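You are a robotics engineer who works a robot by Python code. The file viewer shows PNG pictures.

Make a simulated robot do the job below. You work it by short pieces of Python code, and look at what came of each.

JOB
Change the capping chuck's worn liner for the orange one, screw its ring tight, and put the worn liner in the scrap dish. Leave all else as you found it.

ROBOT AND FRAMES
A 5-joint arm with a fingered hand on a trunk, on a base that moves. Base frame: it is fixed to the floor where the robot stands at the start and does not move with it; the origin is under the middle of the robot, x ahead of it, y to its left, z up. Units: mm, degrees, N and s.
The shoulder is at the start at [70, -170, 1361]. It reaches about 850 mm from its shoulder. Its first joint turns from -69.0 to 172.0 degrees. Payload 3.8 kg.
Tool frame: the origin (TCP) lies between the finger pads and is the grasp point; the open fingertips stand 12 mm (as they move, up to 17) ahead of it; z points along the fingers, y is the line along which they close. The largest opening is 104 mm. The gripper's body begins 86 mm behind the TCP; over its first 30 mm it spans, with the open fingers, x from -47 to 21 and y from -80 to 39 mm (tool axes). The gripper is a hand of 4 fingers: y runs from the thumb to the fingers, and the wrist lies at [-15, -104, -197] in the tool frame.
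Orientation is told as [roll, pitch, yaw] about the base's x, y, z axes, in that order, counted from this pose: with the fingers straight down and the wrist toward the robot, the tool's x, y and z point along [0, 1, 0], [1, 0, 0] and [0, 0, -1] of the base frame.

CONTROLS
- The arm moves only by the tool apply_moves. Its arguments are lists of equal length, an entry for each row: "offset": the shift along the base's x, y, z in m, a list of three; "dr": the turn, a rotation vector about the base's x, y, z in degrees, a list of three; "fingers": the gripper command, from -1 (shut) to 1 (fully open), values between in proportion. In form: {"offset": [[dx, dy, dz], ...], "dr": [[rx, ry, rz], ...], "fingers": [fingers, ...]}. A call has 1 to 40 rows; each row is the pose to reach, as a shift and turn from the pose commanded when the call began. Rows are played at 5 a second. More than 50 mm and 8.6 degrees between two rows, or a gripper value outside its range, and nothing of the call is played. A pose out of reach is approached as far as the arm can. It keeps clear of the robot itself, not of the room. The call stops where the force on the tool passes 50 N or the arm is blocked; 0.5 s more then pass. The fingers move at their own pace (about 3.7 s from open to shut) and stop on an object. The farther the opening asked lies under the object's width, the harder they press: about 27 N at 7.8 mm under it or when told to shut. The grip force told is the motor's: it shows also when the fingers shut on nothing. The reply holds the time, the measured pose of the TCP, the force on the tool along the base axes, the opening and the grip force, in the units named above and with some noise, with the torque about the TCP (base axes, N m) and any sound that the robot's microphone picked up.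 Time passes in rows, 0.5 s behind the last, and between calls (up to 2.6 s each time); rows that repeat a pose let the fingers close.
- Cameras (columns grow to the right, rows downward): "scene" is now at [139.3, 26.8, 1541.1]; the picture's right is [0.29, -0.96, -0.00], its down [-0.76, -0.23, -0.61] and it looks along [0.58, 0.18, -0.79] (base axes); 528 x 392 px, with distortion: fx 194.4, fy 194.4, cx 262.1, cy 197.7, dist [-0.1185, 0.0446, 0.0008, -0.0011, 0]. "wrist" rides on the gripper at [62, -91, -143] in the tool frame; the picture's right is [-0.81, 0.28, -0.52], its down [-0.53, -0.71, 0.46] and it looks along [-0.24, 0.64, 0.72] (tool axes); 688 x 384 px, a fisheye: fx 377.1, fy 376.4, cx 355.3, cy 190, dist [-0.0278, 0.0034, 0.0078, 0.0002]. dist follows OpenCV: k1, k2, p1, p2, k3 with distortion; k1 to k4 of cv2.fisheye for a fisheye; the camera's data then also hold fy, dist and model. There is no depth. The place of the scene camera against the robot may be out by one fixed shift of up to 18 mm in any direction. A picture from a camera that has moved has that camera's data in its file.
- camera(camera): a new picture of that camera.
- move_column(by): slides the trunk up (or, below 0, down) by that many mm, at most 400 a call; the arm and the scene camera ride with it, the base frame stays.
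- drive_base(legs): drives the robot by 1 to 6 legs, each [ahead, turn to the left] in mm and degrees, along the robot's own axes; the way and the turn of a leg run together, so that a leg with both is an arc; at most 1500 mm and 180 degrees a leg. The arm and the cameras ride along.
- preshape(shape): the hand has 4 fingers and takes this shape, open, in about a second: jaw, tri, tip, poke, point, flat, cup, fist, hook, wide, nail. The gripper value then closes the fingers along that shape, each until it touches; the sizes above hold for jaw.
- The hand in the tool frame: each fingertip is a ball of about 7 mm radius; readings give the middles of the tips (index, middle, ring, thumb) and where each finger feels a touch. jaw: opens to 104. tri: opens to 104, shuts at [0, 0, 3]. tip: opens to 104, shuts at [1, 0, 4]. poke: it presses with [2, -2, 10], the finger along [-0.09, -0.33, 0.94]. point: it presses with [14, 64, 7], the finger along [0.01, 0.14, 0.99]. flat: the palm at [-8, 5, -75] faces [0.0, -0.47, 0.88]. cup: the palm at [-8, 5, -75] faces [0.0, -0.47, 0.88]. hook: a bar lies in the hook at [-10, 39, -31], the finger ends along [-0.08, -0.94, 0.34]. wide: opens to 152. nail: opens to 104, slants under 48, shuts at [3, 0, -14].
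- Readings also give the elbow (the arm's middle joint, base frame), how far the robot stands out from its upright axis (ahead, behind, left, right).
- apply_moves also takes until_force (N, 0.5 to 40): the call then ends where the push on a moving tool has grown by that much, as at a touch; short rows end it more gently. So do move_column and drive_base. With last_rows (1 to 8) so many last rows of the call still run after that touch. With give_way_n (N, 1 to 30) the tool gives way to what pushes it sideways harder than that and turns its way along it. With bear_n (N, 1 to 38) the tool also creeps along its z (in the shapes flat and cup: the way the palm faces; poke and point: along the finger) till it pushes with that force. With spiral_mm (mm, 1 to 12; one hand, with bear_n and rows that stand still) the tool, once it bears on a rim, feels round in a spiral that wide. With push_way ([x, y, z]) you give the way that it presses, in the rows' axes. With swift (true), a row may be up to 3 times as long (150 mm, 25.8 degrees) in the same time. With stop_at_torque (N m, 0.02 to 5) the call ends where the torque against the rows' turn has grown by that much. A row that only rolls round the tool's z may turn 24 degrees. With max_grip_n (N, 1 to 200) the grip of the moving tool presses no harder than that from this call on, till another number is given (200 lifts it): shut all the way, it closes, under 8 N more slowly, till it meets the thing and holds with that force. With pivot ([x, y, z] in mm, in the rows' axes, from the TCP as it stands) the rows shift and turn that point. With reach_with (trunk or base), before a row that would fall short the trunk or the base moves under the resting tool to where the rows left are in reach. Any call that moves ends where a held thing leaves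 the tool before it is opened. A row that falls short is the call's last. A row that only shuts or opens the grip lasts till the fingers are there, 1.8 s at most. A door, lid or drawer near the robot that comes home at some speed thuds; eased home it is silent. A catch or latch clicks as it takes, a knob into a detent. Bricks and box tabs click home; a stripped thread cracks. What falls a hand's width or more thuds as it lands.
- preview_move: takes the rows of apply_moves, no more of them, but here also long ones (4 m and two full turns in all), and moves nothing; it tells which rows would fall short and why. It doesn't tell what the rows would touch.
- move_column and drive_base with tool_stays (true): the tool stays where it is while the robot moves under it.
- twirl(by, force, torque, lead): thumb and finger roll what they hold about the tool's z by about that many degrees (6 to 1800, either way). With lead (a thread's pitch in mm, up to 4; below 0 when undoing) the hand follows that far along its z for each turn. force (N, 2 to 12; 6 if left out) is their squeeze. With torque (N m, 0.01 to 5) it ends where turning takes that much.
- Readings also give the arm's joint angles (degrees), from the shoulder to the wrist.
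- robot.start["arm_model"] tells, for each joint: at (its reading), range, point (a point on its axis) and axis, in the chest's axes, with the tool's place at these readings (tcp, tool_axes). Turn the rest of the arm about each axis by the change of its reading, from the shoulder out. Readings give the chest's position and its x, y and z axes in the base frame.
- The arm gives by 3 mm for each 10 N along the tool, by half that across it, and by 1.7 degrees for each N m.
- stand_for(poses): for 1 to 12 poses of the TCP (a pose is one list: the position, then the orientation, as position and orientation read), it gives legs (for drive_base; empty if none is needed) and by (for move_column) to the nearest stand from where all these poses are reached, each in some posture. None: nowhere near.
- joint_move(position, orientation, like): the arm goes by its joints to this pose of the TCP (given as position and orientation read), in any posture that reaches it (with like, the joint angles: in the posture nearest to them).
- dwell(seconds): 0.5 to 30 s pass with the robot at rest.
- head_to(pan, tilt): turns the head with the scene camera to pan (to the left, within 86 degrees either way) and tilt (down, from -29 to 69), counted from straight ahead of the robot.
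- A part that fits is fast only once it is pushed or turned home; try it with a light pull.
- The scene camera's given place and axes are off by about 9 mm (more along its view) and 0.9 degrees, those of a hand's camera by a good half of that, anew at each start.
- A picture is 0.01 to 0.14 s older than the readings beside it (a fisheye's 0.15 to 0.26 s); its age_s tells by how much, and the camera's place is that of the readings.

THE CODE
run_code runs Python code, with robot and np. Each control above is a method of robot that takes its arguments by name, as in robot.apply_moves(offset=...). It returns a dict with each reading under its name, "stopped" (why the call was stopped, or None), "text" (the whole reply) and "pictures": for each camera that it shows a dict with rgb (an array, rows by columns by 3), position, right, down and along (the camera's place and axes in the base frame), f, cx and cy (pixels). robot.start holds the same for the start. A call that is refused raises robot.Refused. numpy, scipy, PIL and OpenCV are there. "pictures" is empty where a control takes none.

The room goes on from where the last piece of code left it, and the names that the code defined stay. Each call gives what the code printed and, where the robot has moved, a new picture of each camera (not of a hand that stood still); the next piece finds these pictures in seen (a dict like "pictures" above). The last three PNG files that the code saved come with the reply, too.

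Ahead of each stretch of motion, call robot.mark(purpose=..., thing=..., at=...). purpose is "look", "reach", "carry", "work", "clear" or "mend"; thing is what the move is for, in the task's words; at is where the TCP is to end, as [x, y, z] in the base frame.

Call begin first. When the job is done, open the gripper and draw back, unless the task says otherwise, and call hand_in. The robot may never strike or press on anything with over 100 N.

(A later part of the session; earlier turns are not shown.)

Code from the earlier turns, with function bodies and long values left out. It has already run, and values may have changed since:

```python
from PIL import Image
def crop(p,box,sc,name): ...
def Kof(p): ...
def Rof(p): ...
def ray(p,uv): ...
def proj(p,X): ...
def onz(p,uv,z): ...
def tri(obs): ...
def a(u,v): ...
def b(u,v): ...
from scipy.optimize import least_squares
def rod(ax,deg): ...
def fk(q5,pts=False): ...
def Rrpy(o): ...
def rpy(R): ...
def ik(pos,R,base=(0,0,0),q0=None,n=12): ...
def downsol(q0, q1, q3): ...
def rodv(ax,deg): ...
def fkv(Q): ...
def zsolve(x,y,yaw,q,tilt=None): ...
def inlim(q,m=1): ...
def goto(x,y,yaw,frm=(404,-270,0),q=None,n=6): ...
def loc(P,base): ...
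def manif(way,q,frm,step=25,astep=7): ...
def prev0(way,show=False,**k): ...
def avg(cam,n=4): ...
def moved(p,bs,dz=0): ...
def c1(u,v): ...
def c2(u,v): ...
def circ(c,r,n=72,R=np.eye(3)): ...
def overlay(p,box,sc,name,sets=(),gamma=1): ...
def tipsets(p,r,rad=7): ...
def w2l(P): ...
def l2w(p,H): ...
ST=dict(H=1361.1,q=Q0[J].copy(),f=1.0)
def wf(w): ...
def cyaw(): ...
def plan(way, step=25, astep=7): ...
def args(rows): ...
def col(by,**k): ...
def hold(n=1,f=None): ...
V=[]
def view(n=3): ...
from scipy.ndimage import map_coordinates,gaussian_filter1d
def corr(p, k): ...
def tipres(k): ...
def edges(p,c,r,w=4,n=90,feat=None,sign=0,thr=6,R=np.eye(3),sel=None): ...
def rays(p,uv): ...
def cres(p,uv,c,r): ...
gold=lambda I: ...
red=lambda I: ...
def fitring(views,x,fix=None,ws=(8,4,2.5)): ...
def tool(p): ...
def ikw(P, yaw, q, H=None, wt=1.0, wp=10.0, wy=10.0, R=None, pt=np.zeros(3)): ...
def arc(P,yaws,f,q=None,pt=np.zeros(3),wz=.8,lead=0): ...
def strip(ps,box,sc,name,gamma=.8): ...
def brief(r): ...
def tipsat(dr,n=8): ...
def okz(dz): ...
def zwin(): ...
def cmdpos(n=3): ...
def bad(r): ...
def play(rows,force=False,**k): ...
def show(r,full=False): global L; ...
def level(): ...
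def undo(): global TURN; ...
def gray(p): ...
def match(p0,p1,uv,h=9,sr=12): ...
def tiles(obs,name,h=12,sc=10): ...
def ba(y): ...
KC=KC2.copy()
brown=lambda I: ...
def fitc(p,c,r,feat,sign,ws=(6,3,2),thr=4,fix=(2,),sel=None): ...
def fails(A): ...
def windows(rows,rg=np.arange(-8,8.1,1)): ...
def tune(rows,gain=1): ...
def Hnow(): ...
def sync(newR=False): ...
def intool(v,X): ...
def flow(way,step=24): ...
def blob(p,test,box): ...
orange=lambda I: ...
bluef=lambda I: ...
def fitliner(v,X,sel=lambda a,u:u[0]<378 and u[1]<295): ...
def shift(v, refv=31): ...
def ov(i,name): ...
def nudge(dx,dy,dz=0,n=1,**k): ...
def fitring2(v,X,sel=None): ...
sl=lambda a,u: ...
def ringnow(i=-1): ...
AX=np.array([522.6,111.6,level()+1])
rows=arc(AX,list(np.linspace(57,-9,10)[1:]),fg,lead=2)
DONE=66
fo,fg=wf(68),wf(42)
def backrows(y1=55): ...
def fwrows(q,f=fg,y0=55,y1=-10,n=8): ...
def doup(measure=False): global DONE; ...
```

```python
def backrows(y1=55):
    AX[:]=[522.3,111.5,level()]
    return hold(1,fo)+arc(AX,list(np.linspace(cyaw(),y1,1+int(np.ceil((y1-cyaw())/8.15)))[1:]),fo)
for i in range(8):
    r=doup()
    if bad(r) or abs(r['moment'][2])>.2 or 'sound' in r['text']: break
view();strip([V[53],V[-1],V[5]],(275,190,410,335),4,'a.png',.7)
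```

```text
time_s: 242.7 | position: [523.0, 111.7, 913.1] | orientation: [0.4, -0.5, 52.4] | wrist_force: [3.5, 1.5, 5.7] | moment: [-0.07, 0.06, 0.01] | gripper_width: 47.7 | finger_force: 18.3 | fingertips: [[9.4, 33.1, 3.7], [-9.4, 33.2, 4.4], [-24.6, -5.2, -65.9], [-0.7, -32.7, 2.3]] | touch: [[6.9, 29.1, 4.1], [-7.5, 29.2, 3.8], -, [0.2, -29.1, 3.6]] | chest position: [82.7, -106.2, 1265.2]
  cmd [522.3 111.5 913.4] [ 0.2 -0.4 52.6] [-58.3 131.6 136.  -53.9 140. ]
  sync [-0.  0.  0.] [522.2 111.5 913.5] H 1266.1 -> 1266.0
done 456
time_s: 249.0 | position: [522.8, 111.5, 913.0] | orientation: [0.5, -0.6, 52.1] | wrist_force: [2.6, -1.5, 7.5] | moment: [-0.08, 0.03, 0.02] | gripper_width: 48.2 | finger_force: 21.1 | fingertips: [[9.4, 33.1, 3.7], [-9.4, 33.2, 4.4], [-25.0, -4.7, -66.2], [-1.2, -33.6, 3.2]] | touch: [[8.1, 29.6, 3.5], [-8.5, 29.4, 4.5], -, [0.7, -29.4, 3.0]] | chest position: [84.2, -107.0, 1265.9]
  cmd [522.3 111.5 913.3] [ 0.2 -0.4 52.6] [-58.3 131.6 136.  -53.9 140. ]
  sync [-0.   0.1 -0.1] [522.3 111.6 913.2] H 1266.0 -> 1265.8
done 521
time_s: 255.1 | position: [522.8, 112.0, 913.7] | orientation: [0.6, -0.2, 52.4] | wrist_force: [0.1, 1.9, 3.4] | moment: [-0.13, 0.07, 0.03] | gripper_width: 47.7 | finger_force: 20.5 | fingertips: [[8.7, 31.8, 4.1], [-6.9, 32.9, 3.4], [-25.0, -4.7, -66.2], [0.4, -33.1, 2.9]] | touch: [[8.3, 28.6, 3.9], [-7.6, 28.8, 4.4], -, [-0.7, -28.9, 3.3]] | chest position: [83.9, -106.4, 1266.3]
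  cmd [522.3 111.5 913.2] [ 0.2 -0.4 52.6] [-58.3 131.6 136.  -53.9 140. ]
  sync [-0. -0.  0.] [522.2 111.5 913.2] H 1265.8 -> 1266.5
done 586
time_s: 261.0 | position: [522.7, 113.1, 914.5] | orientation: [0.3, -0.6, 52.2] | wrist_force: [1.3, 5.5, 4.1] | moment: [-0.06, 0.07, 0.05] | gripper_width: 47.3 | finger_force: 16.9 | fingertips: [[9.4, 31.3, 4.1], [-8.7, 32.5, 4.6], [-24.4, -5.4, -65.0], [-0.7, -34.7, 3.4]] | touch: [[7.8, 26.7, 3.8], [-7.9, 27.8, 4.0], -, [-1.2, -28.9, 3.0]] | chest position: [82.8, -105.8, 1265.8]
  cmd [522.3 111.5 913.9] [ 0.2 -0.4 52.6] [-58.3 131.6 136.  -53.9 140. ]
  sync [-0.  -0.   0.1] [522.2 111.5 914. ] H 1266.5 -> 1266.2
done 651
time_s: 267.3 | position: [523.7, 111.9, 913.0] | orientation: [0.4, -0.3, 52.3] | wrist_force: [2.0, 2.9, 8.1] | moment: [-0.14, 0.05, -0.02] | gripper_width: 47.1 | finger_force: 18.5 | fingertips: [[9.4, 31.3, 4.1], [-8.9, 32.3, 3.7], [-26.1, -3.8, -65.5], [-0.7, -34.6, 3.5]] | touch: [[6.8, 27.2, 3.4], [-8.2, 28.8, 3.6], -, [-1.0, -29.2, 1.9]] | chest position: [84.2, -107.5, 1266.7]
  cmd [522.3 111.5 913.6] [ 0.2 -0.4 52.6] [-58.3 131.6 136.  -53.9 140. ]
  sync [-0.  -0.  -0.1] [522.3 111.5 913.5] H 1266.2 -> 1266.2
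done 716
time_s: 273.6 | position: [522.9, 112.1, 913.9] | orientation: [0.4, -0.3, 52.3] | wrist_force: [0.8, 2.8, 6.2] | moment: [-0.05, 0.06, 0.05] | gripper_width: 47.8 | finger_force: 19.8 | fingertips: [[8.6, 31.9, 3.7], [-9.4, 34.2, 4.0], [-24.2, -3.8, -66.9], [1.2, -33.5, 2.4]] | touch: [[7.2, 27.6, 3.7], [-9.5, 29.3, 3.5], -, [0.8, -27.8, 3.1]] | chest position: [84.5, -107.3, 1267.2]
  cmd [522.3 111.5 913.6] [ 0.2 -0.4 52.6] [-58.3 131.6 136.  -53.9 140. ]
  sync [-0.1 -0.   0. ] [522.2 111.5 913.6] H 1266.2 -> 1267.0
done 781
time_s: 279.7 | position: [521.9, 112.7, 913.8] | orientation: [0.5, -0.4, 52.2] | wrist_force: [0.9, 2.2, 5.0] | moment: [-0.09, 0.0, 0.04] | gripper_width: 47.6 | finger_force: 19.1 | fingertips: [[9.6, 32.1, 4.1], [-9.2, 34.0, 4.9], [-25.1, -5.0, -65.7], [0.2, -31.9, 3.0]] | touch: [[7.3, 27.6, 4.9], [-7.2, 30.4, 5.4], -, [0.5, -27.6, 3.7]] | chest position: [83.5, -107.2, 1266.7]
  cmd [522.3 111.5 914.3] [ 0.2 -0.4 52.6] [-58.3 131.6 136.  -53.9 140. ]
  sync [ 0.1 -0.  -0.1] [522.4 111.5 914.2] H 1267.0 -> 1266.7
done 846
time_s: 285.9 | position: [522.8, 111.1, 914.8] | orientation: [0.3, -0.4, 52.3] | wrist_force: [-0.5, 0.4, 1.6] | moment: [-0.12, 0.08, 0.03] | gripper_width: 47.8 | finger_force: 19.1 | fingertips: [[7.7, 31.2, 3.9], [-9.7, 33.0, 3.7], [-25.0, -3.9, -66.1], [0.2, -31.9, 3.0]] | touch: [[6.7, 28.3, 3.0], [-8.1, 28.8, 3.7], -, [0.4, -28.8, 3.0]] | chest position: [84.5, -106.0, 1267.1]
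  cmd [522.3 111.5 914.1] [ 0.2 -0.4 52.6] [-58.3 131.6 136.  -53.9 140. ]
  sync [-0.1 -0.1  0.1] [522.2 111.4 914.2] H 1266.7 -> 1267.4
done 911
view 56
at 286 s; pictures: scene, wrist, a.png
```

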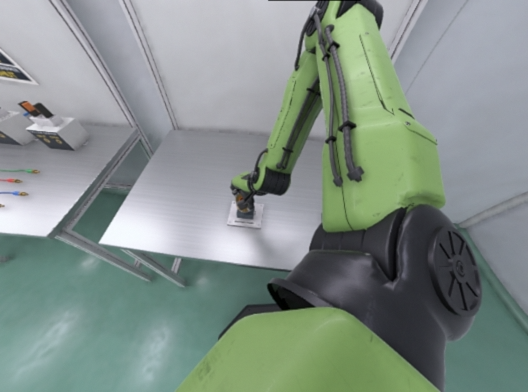

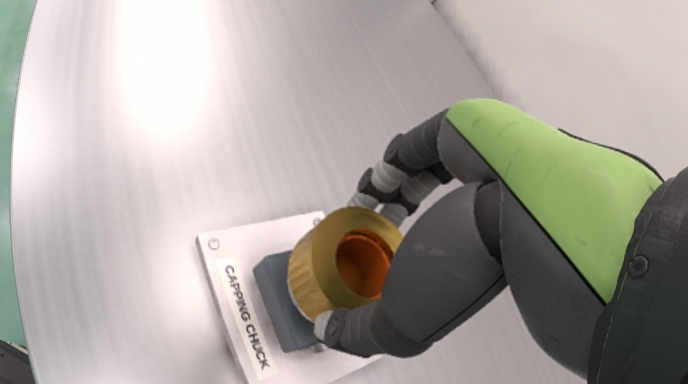

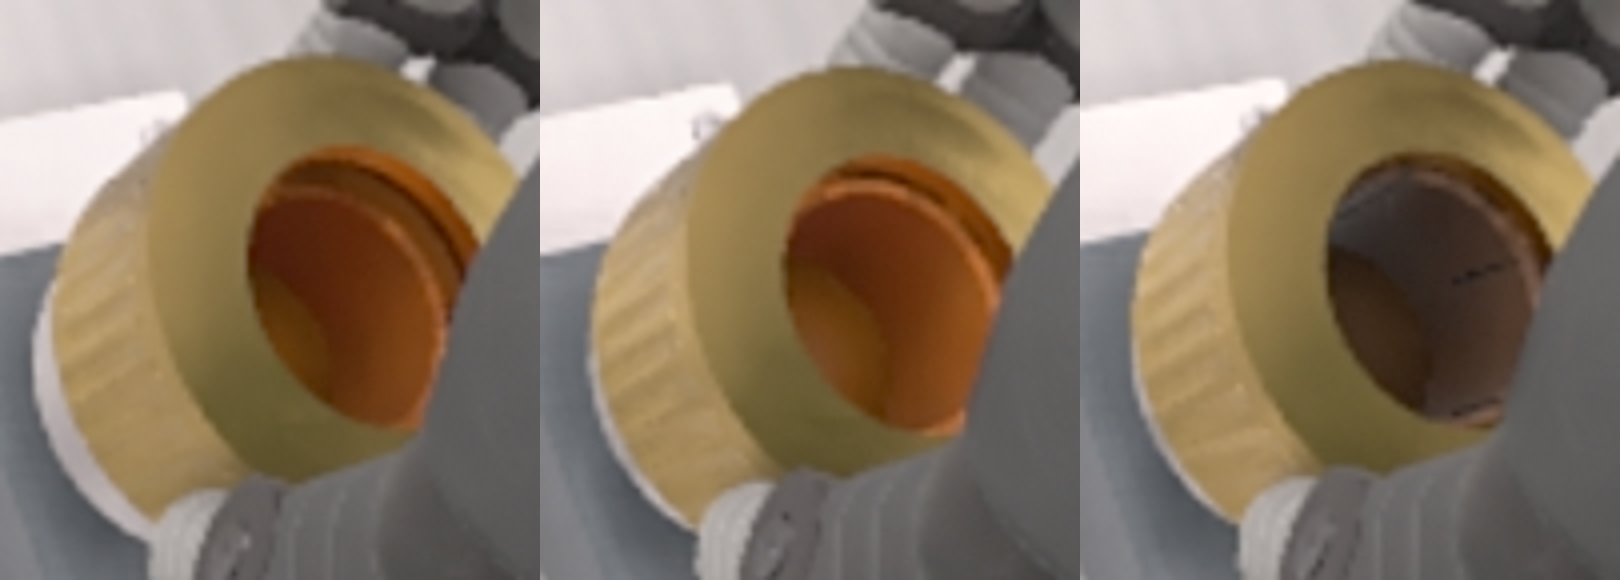

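```python
def seatstroke(tq=.35,n=13):
    global DONE
    b=backrows();r=play(b+[dict(b[-1],f=wf(38))]);assert not bad(r)
    r=play(fwrows(ST['q'],f=wf(38),n=n),stop_at_torque=tq)
    if not bad(r): sync()
    DONE+=55-cyaw();print('done',DONE);view();return r
for i in range(4):
    r=seatstroke(n=9 if i==0 else 14)
    if bad(r) or abs(r['moment'][2])>.2 or 'sound' in r['text']: break
```

```text
time_s: 290.2 | position: [523.3, 110.1, 916.3] | orientation: [-0.4, 0.7, 117.4] | wrist_force: [0.2, -0.1, 1.0] | moment: [-0.03, 0.0, -0.01] | gripper_width: 45.4 | finger_force: 27.3 | fingertips: [[9.5, 31.5, 3.8], [-7.9, 31.8, 4.0], [-25.0, -6.8, -60.5], [0.0, -34.7, 2.8]] | touch: [[8.1, 27.6, 3.5], [-7.6, 28.1, 4.2], -, [0.0, -29.0, 2.9]] | chest position: [84.9, -106.1, 1267.0]
  cmd [522.3 111.5 916.1] [ -0.6   0.5 117.6] [-49.6 117.9 116.6   6.5  73.2]
time_s: 292.6 | position: [523.2, 112.0, 915.1] | orientation: [0.6, -0.4, 52.2] | wrist_force: [3.4, -0.7, 6.6] | moment: [-0.12, 0.1, 0.06] | gripper_width: 45.0 | finger_force: 24.0 | fingertips: [[10.0, 30.9, 4.3], [-7.9, 31.8, 4.0], [-26.4, -4.0, -65.9], [-1.3, -34.1, 2.1]] | touch: [[8.0, 27.6, 4.1], [-7.9, 27.9, 4.1], -, [-1.2, -29.0, 2.9]] | chest position: [82.5, -107.0, 1266.4]
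  cmd [522.3 111.5 914.8] [ 0.2 -0.4 52.6] [-58.3 131.6 136.  -53.9 140. ]
  sync [0.  0.  0.1] [522.3 111.5 914.9] H 1267.4 -> 1267.1
done 975.9992841583547
view 57
time_s: 297.4 | position: [523.8, 110.8, 914.7] | orientation: [-0.2, 0.9, 117.5] | wrist_force: [0.8, -1.2, -0.4] | moment: [0.02, -0.01, 0.04] | gripper_width: 45.7 | finger_force: 27.0 | fingertips: [[8.3, 31.9, 4.5], [-7.9, 31.8, 4.0], [-25.1, -5.8, -62.7], [-0.1, -33.5, 2.9]] | touch: [[7.9, 27.9, 4.6], [-8.5, 27.6, 3.7], -, [-0.4, -28.8, 3.5]] | chest position: [82.8, -106.8, 1266.1]
  cmd [522.3 111.5 915.8] [ -0.6   0.5 117.6] [-49.6 117.9 116.6   6.5  73.2]
time_s: 300.6 | position: [524.4, 111.1, 915.2] | orientation: [0.3, -0.2, 52.5] | wrist_force: [2.9, -0.5, 3.3] | moment: [-0.14, 0.09, 0.04] | gripper_width: 45.4 | finger_force: 24.5 | fingertips: [[8.3, 31.9, 4.5], [-7.6, 31.6, 4.0], [-25.2, -3.5, -65.0], [-1.5, -33.9, 2.9]] | touch: [[8.7, 28.1, 4.1], [-6.4, 28.1, 4.2], -, [0.2, -28.9, 2.9]] | chest position: [83.0, -106.5, 1269.6]
  cmd [522.3 111.5 914.4] [ 0.2 -0.4 52.6] [-58.3 131.6 136.  -53.9 140. ]
  sync [ 0.1 -0.   0. ] [522.4 111.5 914.5] H 1267.1 -> 1268.7
done 1040.998568455874
view 58
time_s: 305.4 | position: [522.2, 109.4, 917.1] | orientation: [-0.3, 0.9, 117.4] | wrist_force: [0.5, -2.3, -0.2] | moment: [-0.03, -0.01, -0.02] | gripper_width: 45.4 | finger_force: 26.8 | fingertips: [[8.3, 31.9, 4.5], [-8.4, 33.0, 3.9], [-24.5, -6.8, -61.8], [0.8, -34.7, 2.7]] | touch: [[8.0, 28.8, 4.5], [-8.1, 28.0, 3.5], -, [-0.6, -28.4, 3.6]] | chest position: [83.1, -107.0, 1269.4]
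  cmd [522.3 111.5 917.4] [ -0.6   0.5 117.6] [-49.6 117.9 116.6   6.5  73.2]
time_s: 308.6 | position: [521.7, 113.0, 916.6] | orientation: [0.3, -0.4, 52.5] | wrist_force: [-0.4, 3.1, 1.0] | moment: [-0.09, 0.06, 0.17] | gripper_width: 44.9 | finger_force: 23.9 | fingertips: [[8.3, 31.9, 4.5], [-7.7, 33.9, 3.4], [-25.4, -4.2, -66.3], [-2.6, -32.6, 2.6]] | touch: [[7.6, 28.3, 5.0], [-7.5, 28.6, 3.4], -, [-2.2, -28.8, 3.7]] | chest position: [83.0, -105.9, 1269.3]
  cmd [522.3 111.5 916. ] [ 0.2 -0.4 52.6] [-58.3 131.6 136.  -53.9 140. ]
  sync [-0.   0.1 -0.1] [522.3 111.6 915.9] H 1268.7 -> 1269.5
done 1105.9978527534188
view 59
time_s: 312.9 | position: [522.7, 111.6, 917.1] | orientation: [-0.6, 0.6, 117.3] | wrist_force: [-0.2, -0.6, 0.8] | moment: [0.0, 0.0, 0.02] | gripper_width: 44.9 | finger_force: 26.8 | fingertips: [[8.5, 29.3, 4.9], [-8.9, 31.0, 3.9], [-24.7, -7.4, -60.7], [0.2, -34.9, 3.1]] | touch: [[7.2, 26.4, 4.0], [-8.6, 27.6, 3.7], -, [-0.1, -29.8, 2.7]] | chest position: [84.9, -107.6, 1268.7]
  cmd [522.3 111.5 918.2] [ -0.6   0.5 117.6] [-49.6 117.9 116.6   6.5  73.2]
time_s: 314.8 | position: [521.3, 113.6, 915.6] | orientation: [-0.5, -0.3, 101.3] | wrist_force: [1.0, -3.6, 5.5] | moment: [-0.12, -0.04, 0.44] | gripper_width: 45.1 | finger_force: 23.5 | fingertips: [[8.6, 28.0, 3.5], [-8.6, 30.5, 4.2], [-25.2, -3.9, -66.4], [-1.5, -36.7, 2.8]] | touch: [[6.8, 24.1, 3.5], [-7.7, 25.6, 4.0], -, [-1.9, -31.6, 3.8]] | chest position: [83.0, -107.6, 1269.5] | stopped in row 5: the torque grew by the amount asked; the commanded pose is now the measured one
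  sync [-1.5  2.  -1.1] [520.8 113.5 915.8] H 1269.5 -> 1269.1
  cmd [520.8 113.5 915.8] [ -0.5  -0.3 101.3] [-48.6 114.5 122.5  -8.2  83.8]
done 1122.2978527534187
view 60
at 315 s; pictures: scene, wrist
```

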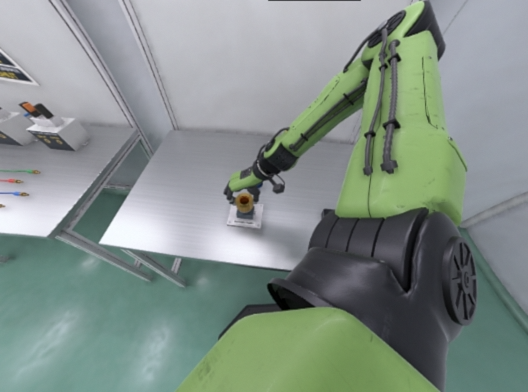

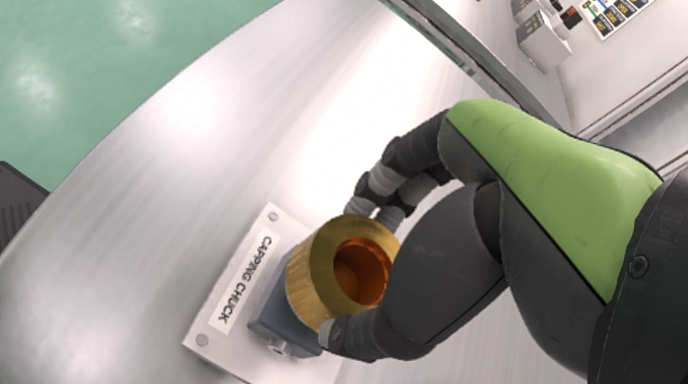

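```python
y0=cyaw();AX[:]=[522.2,111.6,level()-.5]
rows=arc(AX,list(y0-2.0*np.arange(1,13)),-1);print(windows(rows).tolist())
r=play(rows,stop_at_torque=.4);view();print('turned',y0-cyaw())
strip([V[60],V[-1]],(270,195,410,345),5,'a.png',.8)
```

```text
[[-3.0, 4.0], [-4.0, 4.0], [-4.0, 4.0], [-4.0, 4.0], [-5.0, 3.0], [-5.0, 3.0], [-4.0, 4.0], [-4.0, 4.0], [-4.0, 4.0], [-4.0, 4.0], [-4.0, 4.0], [-4.0, 4.0]]
time_s: 317.8 | position: [521.5, 113.0, 916.5] | orientation: [0.1, -0.8, 88.1] | wrist_force: [0.5, -0.3, 0.0] | moment: [0.03, 0.01, 0.79] | gripper_width: 42.8 | finger_force: 26.9 | fingertips: [[9.9, 28.6, 4.2], [-9.2, 32.4, 4.2], [-25.2, -3.9, -66.4], [0.2, -34.5, 3.2]] | touch: [[7.8, 24.9, 3.7], [-7.7, 27.8, 3.7], -, [1.2, -30.0, 1.7]] | chest position: [84.4, -106.9, 1268.1] | stopped in row 9: the torque grew by the amount asked; the commanded pose is now the measured one
  sync [-1.1  0.8 -0.4] [521.1 112.4 916.7] H 1269.1 -> 1268.4
  cmd [521.1 112.4 916.7] [ 0.1 -0.8 88.1] [-48.5 112.5 127.1 -20.5  92.7]
view 61
turned 13.199999999999989
at 318 s; pictures: scene, wrist, a.png
```

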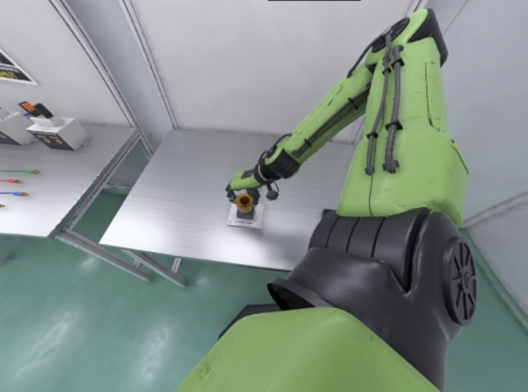

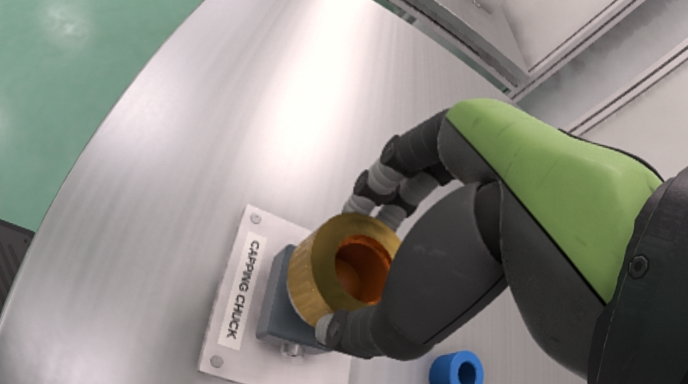

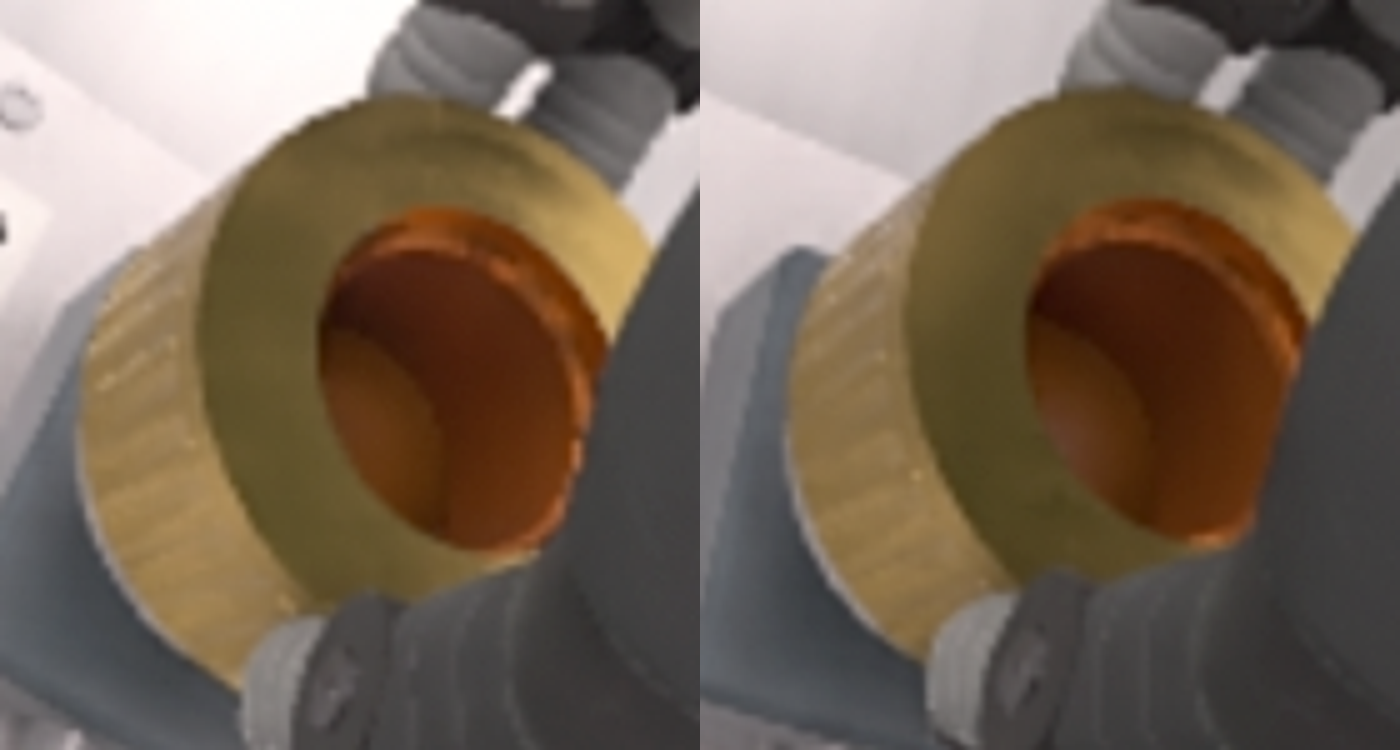

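```python
def unwrap(i,angs):
    v=V[i];c=corr(v,KC);x=fitring2(v,tool(v)[0]+[0,0,5] if i>4 else [523.7,111.6,919.5],sl if i>4 else None)
    zz=np.arange(1,23,.5);A,Zz=np.meshgrid(np.radians(angs),zz);X=np.c_[x[0]+29.35*np.cos(A).ravel(),x[1]+29.35*np.sin(A).ravel(),x[2]-Zz.ravel()]
    uv=proj(c,X);return map_coordinates(gray(v).astype(float),[uv[:,1],uv[:,0]],order=3).reshape(A.shape),x
angs=np.arange(130,280,.25);rowsI=[]
for i in(4,5,6,59,60,61):
    U,x=unwrap(i,angs);print(i,x,rpy(tool(V[i])[1]).round(1));U=U-gaussian_filter1d(U,30,axis=1);rowsI.append(np.clip(128+U*10,0,255));rowsI.append(np.zeros((2,len(angs))))
Image.fromarray(np.vstack(rowsI).astype(np.uint8)).resize((1800,len(np.vstack(rowsI))*3),Image.BICUBIC).save('a.png')
```

```text
4 [523.99 112.47 919.47] [ 0.   0.1 54.8]
5 [524.2  110.8  919.47] [-0.   0.1 54.7]
6 [522.74 111.44 918.92] [ 0.1  1.3 62.5]
59 [524.97 112.3  918.47] [ 0.2 -0.5 52.5]
Traceback (most recent call last):
  File "code59", line 13, in fitring2
    o=least_squares(lambda y:np.r_[cres(c,eo,y,29.35),cres(c,ei,y,17.21)],x,loss='cauchy',f_scale=.4);x=o.x
  File "code59", line 13, in <lambda>
    o=least_squares(lambda y:np.r_[cres(c,eo,y,29.35),cres(c,ei,y,17.21)],x,loss='cauchy',f_scale=.4);x=o.x
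                                   ~~~~^^^^^^^^^^^^^^
  File "code19", line 26, in cres
    d=rays(p,uv);o=p['position'];t=(c[2]-o[2])/d[:,2];X=o+d*t[:,None]
  File "code19", line 24, in rays
    n=cv2.fisheye.undistortPoints(np.array(uv,float).reshape(-1,1,2),Kof(p),np.array(p['dist'],float)).reshape(-1,2);return np.c_[n,np.ones(len(n))]@Rof(p).T
      ^^^^^^^^^^^^^^^^^^^^^^^^^^^^^^^^^^^^^^^^^^^^^^^^^^^^^^^^^^^^^^^^^^^^^^^^^^^^^^^^^^^^^^^^^^^^^^^^^^^^^^^^
AttributeError: 'NoneType' object has no attribute 'reshape'
at 318 s; pictures: none, as the robot has not moved
```

```python
def fitring2(v,X,sel=None):
    c=corr(v,KC);x=np.array(X,float);ft=(lambda I:I[...,0]-I[...,1]) if v['r']['time_s']>200 else (lambda I:I[...,1])
    for w in(6,3,2):
        eo=edges(c,x,29.35,w,feat=gold,sign=-1,thr=10,sel=sel);ei=edges(c,x,17.21,w,feat=ft,sign=0,thr=5,sel=sel)
        o=least_squares(lambda y:np.r_[cres(c,eo,y,29.35),cres(c,ei,y,17.21)],x,loss='cauchy',f_scale=.4);x=o.x
    return x.round(2)
rowsI=[];UW={}
for i in(4,5,6,7,59,60,61):
    U,x=unwrap(i,angs);print(i,x,rpy(tool(V[i])[1]).round(1));U=U-gaussian_filter1d(U,30,axis=1);UW[i]=U;rowsI.append(np.clip(128+U*10,0,255));rowsI.append(np.zeros((2,len(angs))))
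Image.fromarray(np.vstack(rowsI).astype(np.uint8)).resize((1800,len(np.vstack(rowsI))*3),Image.BICUBIC).save('a.png')
```

```text
4 [523.99 112.47 919.47] [ 0.   0.1 54.8]
5 [524.2  110.8  919.47] [-0.   0.1 54.7]
6 [522.74 111.44 918.92] [ 0.1  1.3 62.5]
7 [523.52 112.1  919.71] [ -0.4   0.3 114.8]
59 [523.99 111.61 920.07] [ 0.2 -0.5 52.5]
Traceback (most recent call last):
  File "code68", line 6, in fitring2
    o=least_squares(lambda y:np.r_[cres(c,eo,y,29.35),cres(c,ei,y,17.21)],x,loss='cauchy',f_scale=.4);x=o.x
  File "code68", line 6, in <lambda>
    o=least_squares(lambda y:np.r_[cres(c,eo,y,29.35),cres(c,ei,y,17.21)],x,loss='cauchy',f_scale=.4);x=o.x
                                   ~~~~^^^^^^^^^^^^^^
  File "code19", line 26, in cres
    d=rays(p,uv);o=p['position'];t=(c[2]-o[2])/d[:,2];X=o+d*t[:,None]
  File "code19", line 24, in rays
    n=cv2.fisheye.undistortPoints(np.array(uv,float).reshape(-1,1,2),Kof(p),np.array(p['dist'],float)).reshape(-1,2);return np.c_[n,np.ones(len(n))]@Rof(p).T
      ^^^^^^^^^^^^^^^^^^^^^^^^^^^^^^^^^^^^^^^^^^^^^^^^^^^^^^^^^^^^^^^^^^^^^^^^^^^^^^^^^^^^^^^^^^^^^^^^^^^^^^^^
AttributeError: 'NoneType' object has no attribute 'reshape'
at 318 s; pictures: none, as the robot has not moved
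```

```python
G0={60:(270+463/5,195+380/5),61:(270+(1170-700)/5,195+370/5)}
def unwrap(i,angs):
    v=V[i];c=corr(v,KC);x=fitring2(v,onz(c,G0[i],919.2) if i in G0 else [523.7,111.6,919.5],sl if i>4 else None)
    zz=np.arange(1,23,.5);A,Zz=np.meshgrid(np.radians(angs),zz);X=np.c_[x[0]+29.35*np.cos(A).ravel(),x[1]+29.35*np.sin(A).ravel(),x[2]-Zz.ravel()]
    uv=proj(c,X);return map_coordinates(gray(v).astype(float),[uv[:,1],uv[:,0]],order=3).reshape(A.shape),x
rowsI=[];UW={}
for i in(4,5,6,7,59,60,61):
    U,x=unwrap(i,angs);print(i,x,tool(V[i])[0].round(1),rpy(tool(V[i])[1]).round(1));U=U-gaussian_filter1d(U,30,axis=1);UW[i]=U;rowsI.append(np.clip(128+U*10,0,255));rowsI.append(np.zeros((2,len(angs))))
Image.fromarray(np.vstack(rowsI).astype(np.uint8)).resize((1800,len(np.vstack(rowsI))*3),Image.BICUBIC).save('a.png')
```

```text
4 [523.99 112.47 919.47] [522.8 111.5 959.8] [ 0.   0.1 54.8]
5 [524.22 110.81 919.45] [522.1 110.8 914.2] [-0.   0.1 54.7]
6 [522.72 111.42 918.97] [520.7 110.8 914.7] [ 0.1  1.3 62.5]
7 [523.52 112.11 919.68] [521.3 111.3 914.3] [ -0.4   0.3 114.8]
59 [523.98 111.61 920.08] [522.1 112.8 917.1] [ 0.2 -0.5 52.5]
60 [523.7  112.   918.82] [520.  112.7 917.3] [ -0.4  -0.3 101.4]
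61 [524.06 111.73 918.42] [520.5 111.8 916.9] [ 0.1 -0.7 88.1]
at 318 s; pictures: a.png
```

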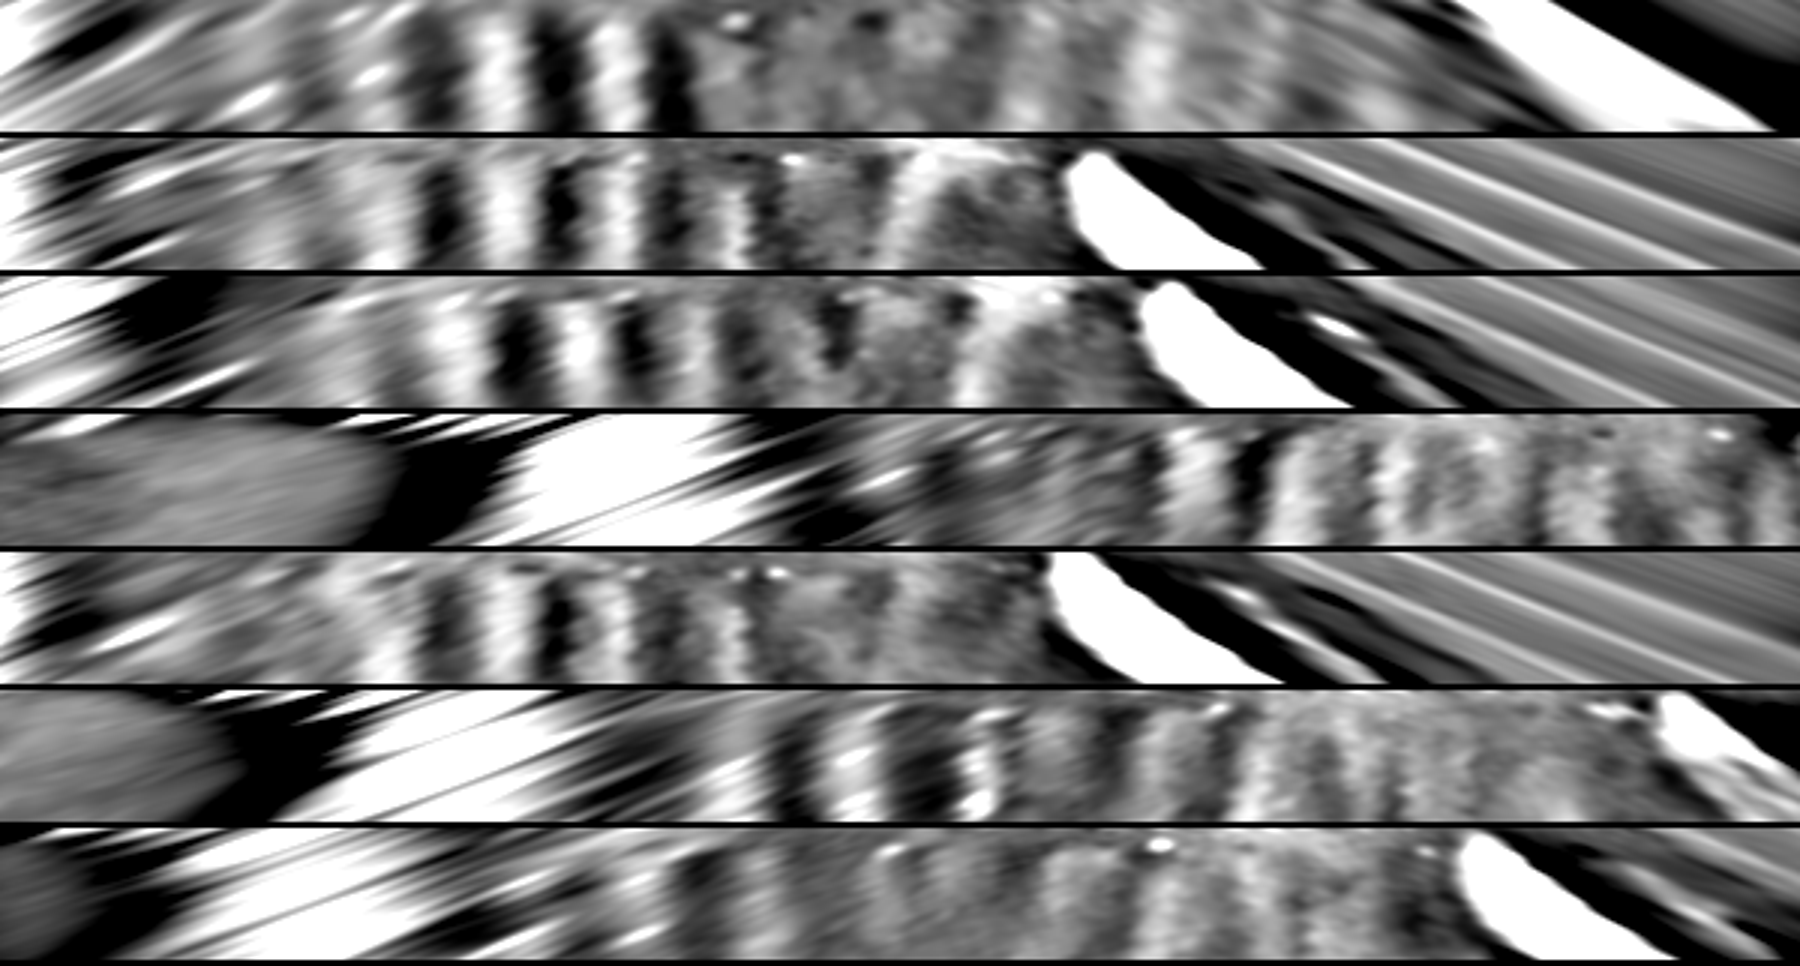

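```python
robot.mark(purpose='clear',thing="the capping chuck's ring",at=[521,112,1046])
play(hold(1,1.0));view();i=len(V)-1
G0[i]=G0[61];rowsI=[]
for k in(60,61,i):
    U,x=unwrap(k,angs);print(k,x,rpy(tool(V[k])[1]).round(1));U=U-gaussian_filter1d(U,30,axis=1);rowsI.append(np.clip(128+U*12,0,255));rowsI.append(np.zeros((2,len(angs))))
Image.fromarray(np.vstack(rowsI).astype(np.uint8)).resize((1800,len(np.vstack(rowsI))*3),Image.BICUBIC).save('a.png')
```

```text
time_s: 319.7 | position: [521.7, 112.6, 916.5] | orientation: [0.1, -0.8, 86.8] | wrist_force: [0.5, -0.4, 0.0] | mean force: [0.11, 0.16, -0.08] | moment: [-0.03, 0.01, 0.01] | gripper_width: 98.6 | finger_force: 0.0 | fingertips: [[9.1, 59.0, 3.2], [-9.6, 57.2, 4.3], [-25.5, -7.5, -55.2], [-1.0, -60.0, 0.9]] | chest position: [84.0, -106.9, 1268.1]
  cmd [521.1 112.4 916.7] [ 0.1 -0.8 88.1] [-48.5 112.5 127.1 -20.5  92.7]
view 62
60 [523.7  112.   918.82] [ -0.4  -0.3 101.4]
61 [524.06 111.73 918.42] [ 0.1 -0.7 88.1]
62 [523.68 113.28 917.89] [ 0.1 -0.7 86.7]
at 320 s; pictures: scene, wrist, a.png
```

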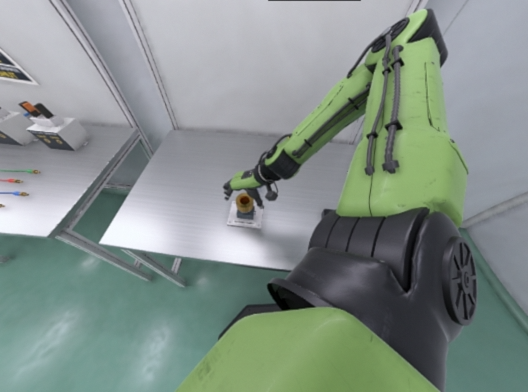

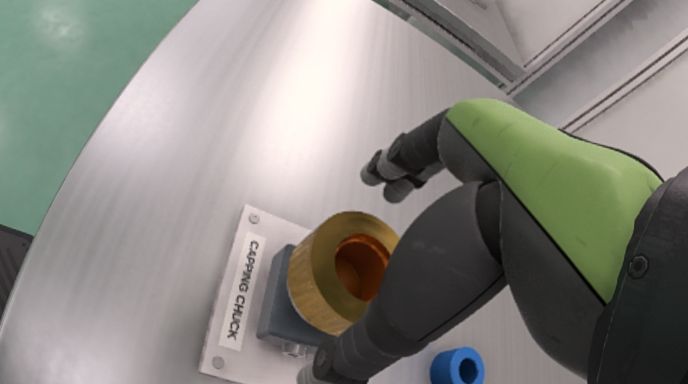

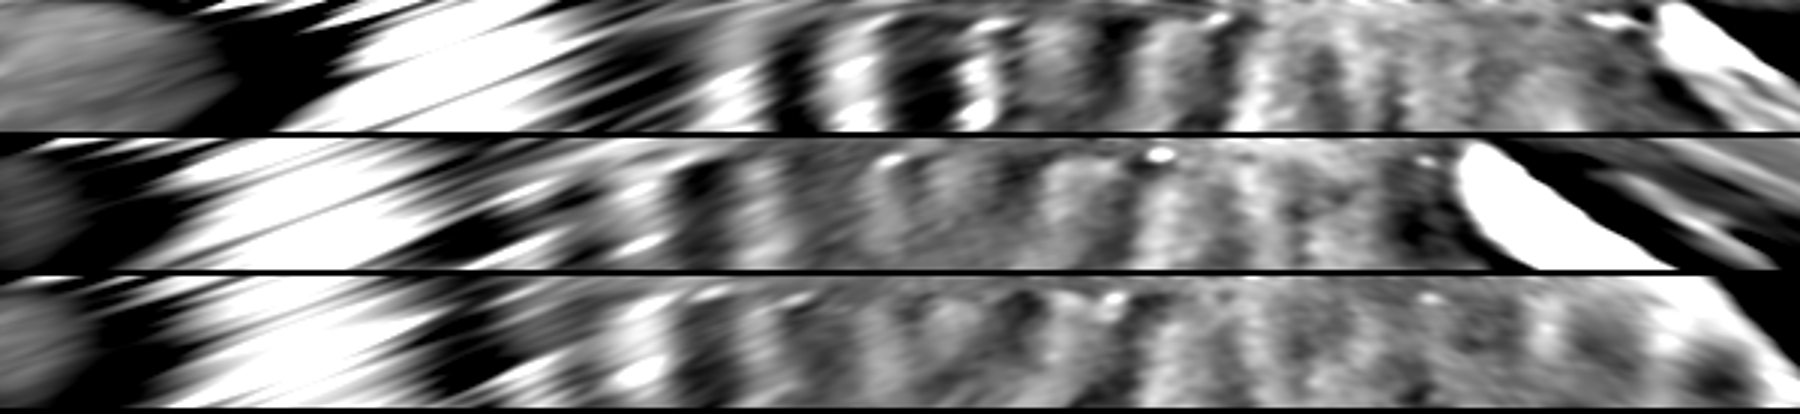

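```python
col(170);S7=avg('scene',6);view()
overlay(S7,(200,150,380,280),6,'a.png',[circ([558,-231,848],21)])
u,v=proj(S7,[677,110,835])[0].astype(int);print('blue',onz(S7,blob(S7,bluef,(u-12,v-12,u+13,v+13)),835))
```

```text
time_s: 322.2 | position: [521.7, 111.7, 1084.6] | orientation: [0.1, -0.6, 86.6] | wrist_force: [0.2, -0.1, 0.5] | moment: [0.0, 0.03, -0.01] | gripper_width: 98.6 | finger_force: 0.0 | fingertips: [[9.1, 59.0, 3.2], [-9.6, 57.2, 4.3], [-25.5, -7.5, -55.2], [-1.0, -60.0, 0.9]] | chest position: [83.7, -107.6, 1439.3]
  cmd [ 521.1  112.4 1086.7] 1438.4 [-891.0, 49.0]
view 63
blue [669.50495559 117.3551021  835.        ]
at 322 s; pictures: scene, wrist, a.png
```

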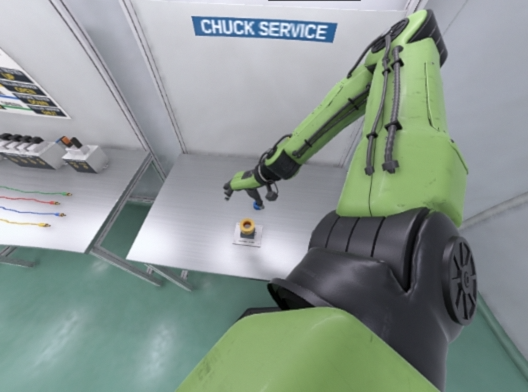

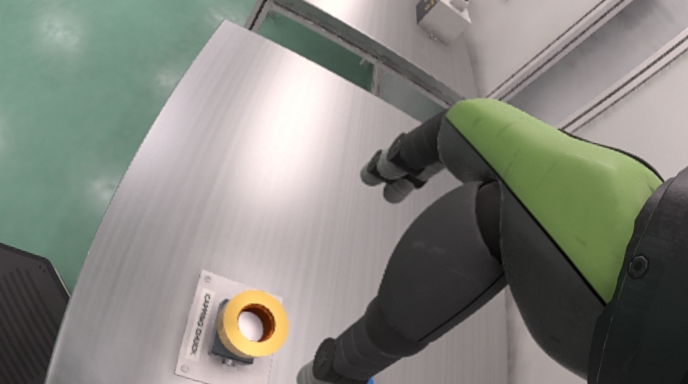

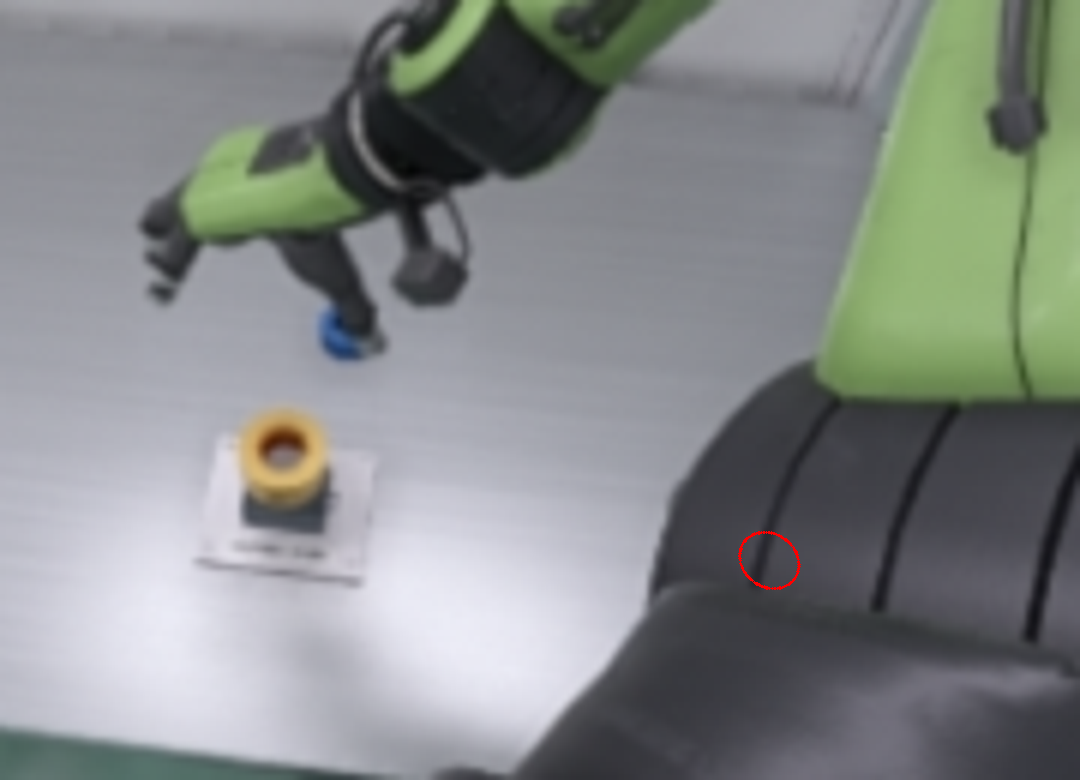

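Request:
hand_in()

```text
Handed in.
```

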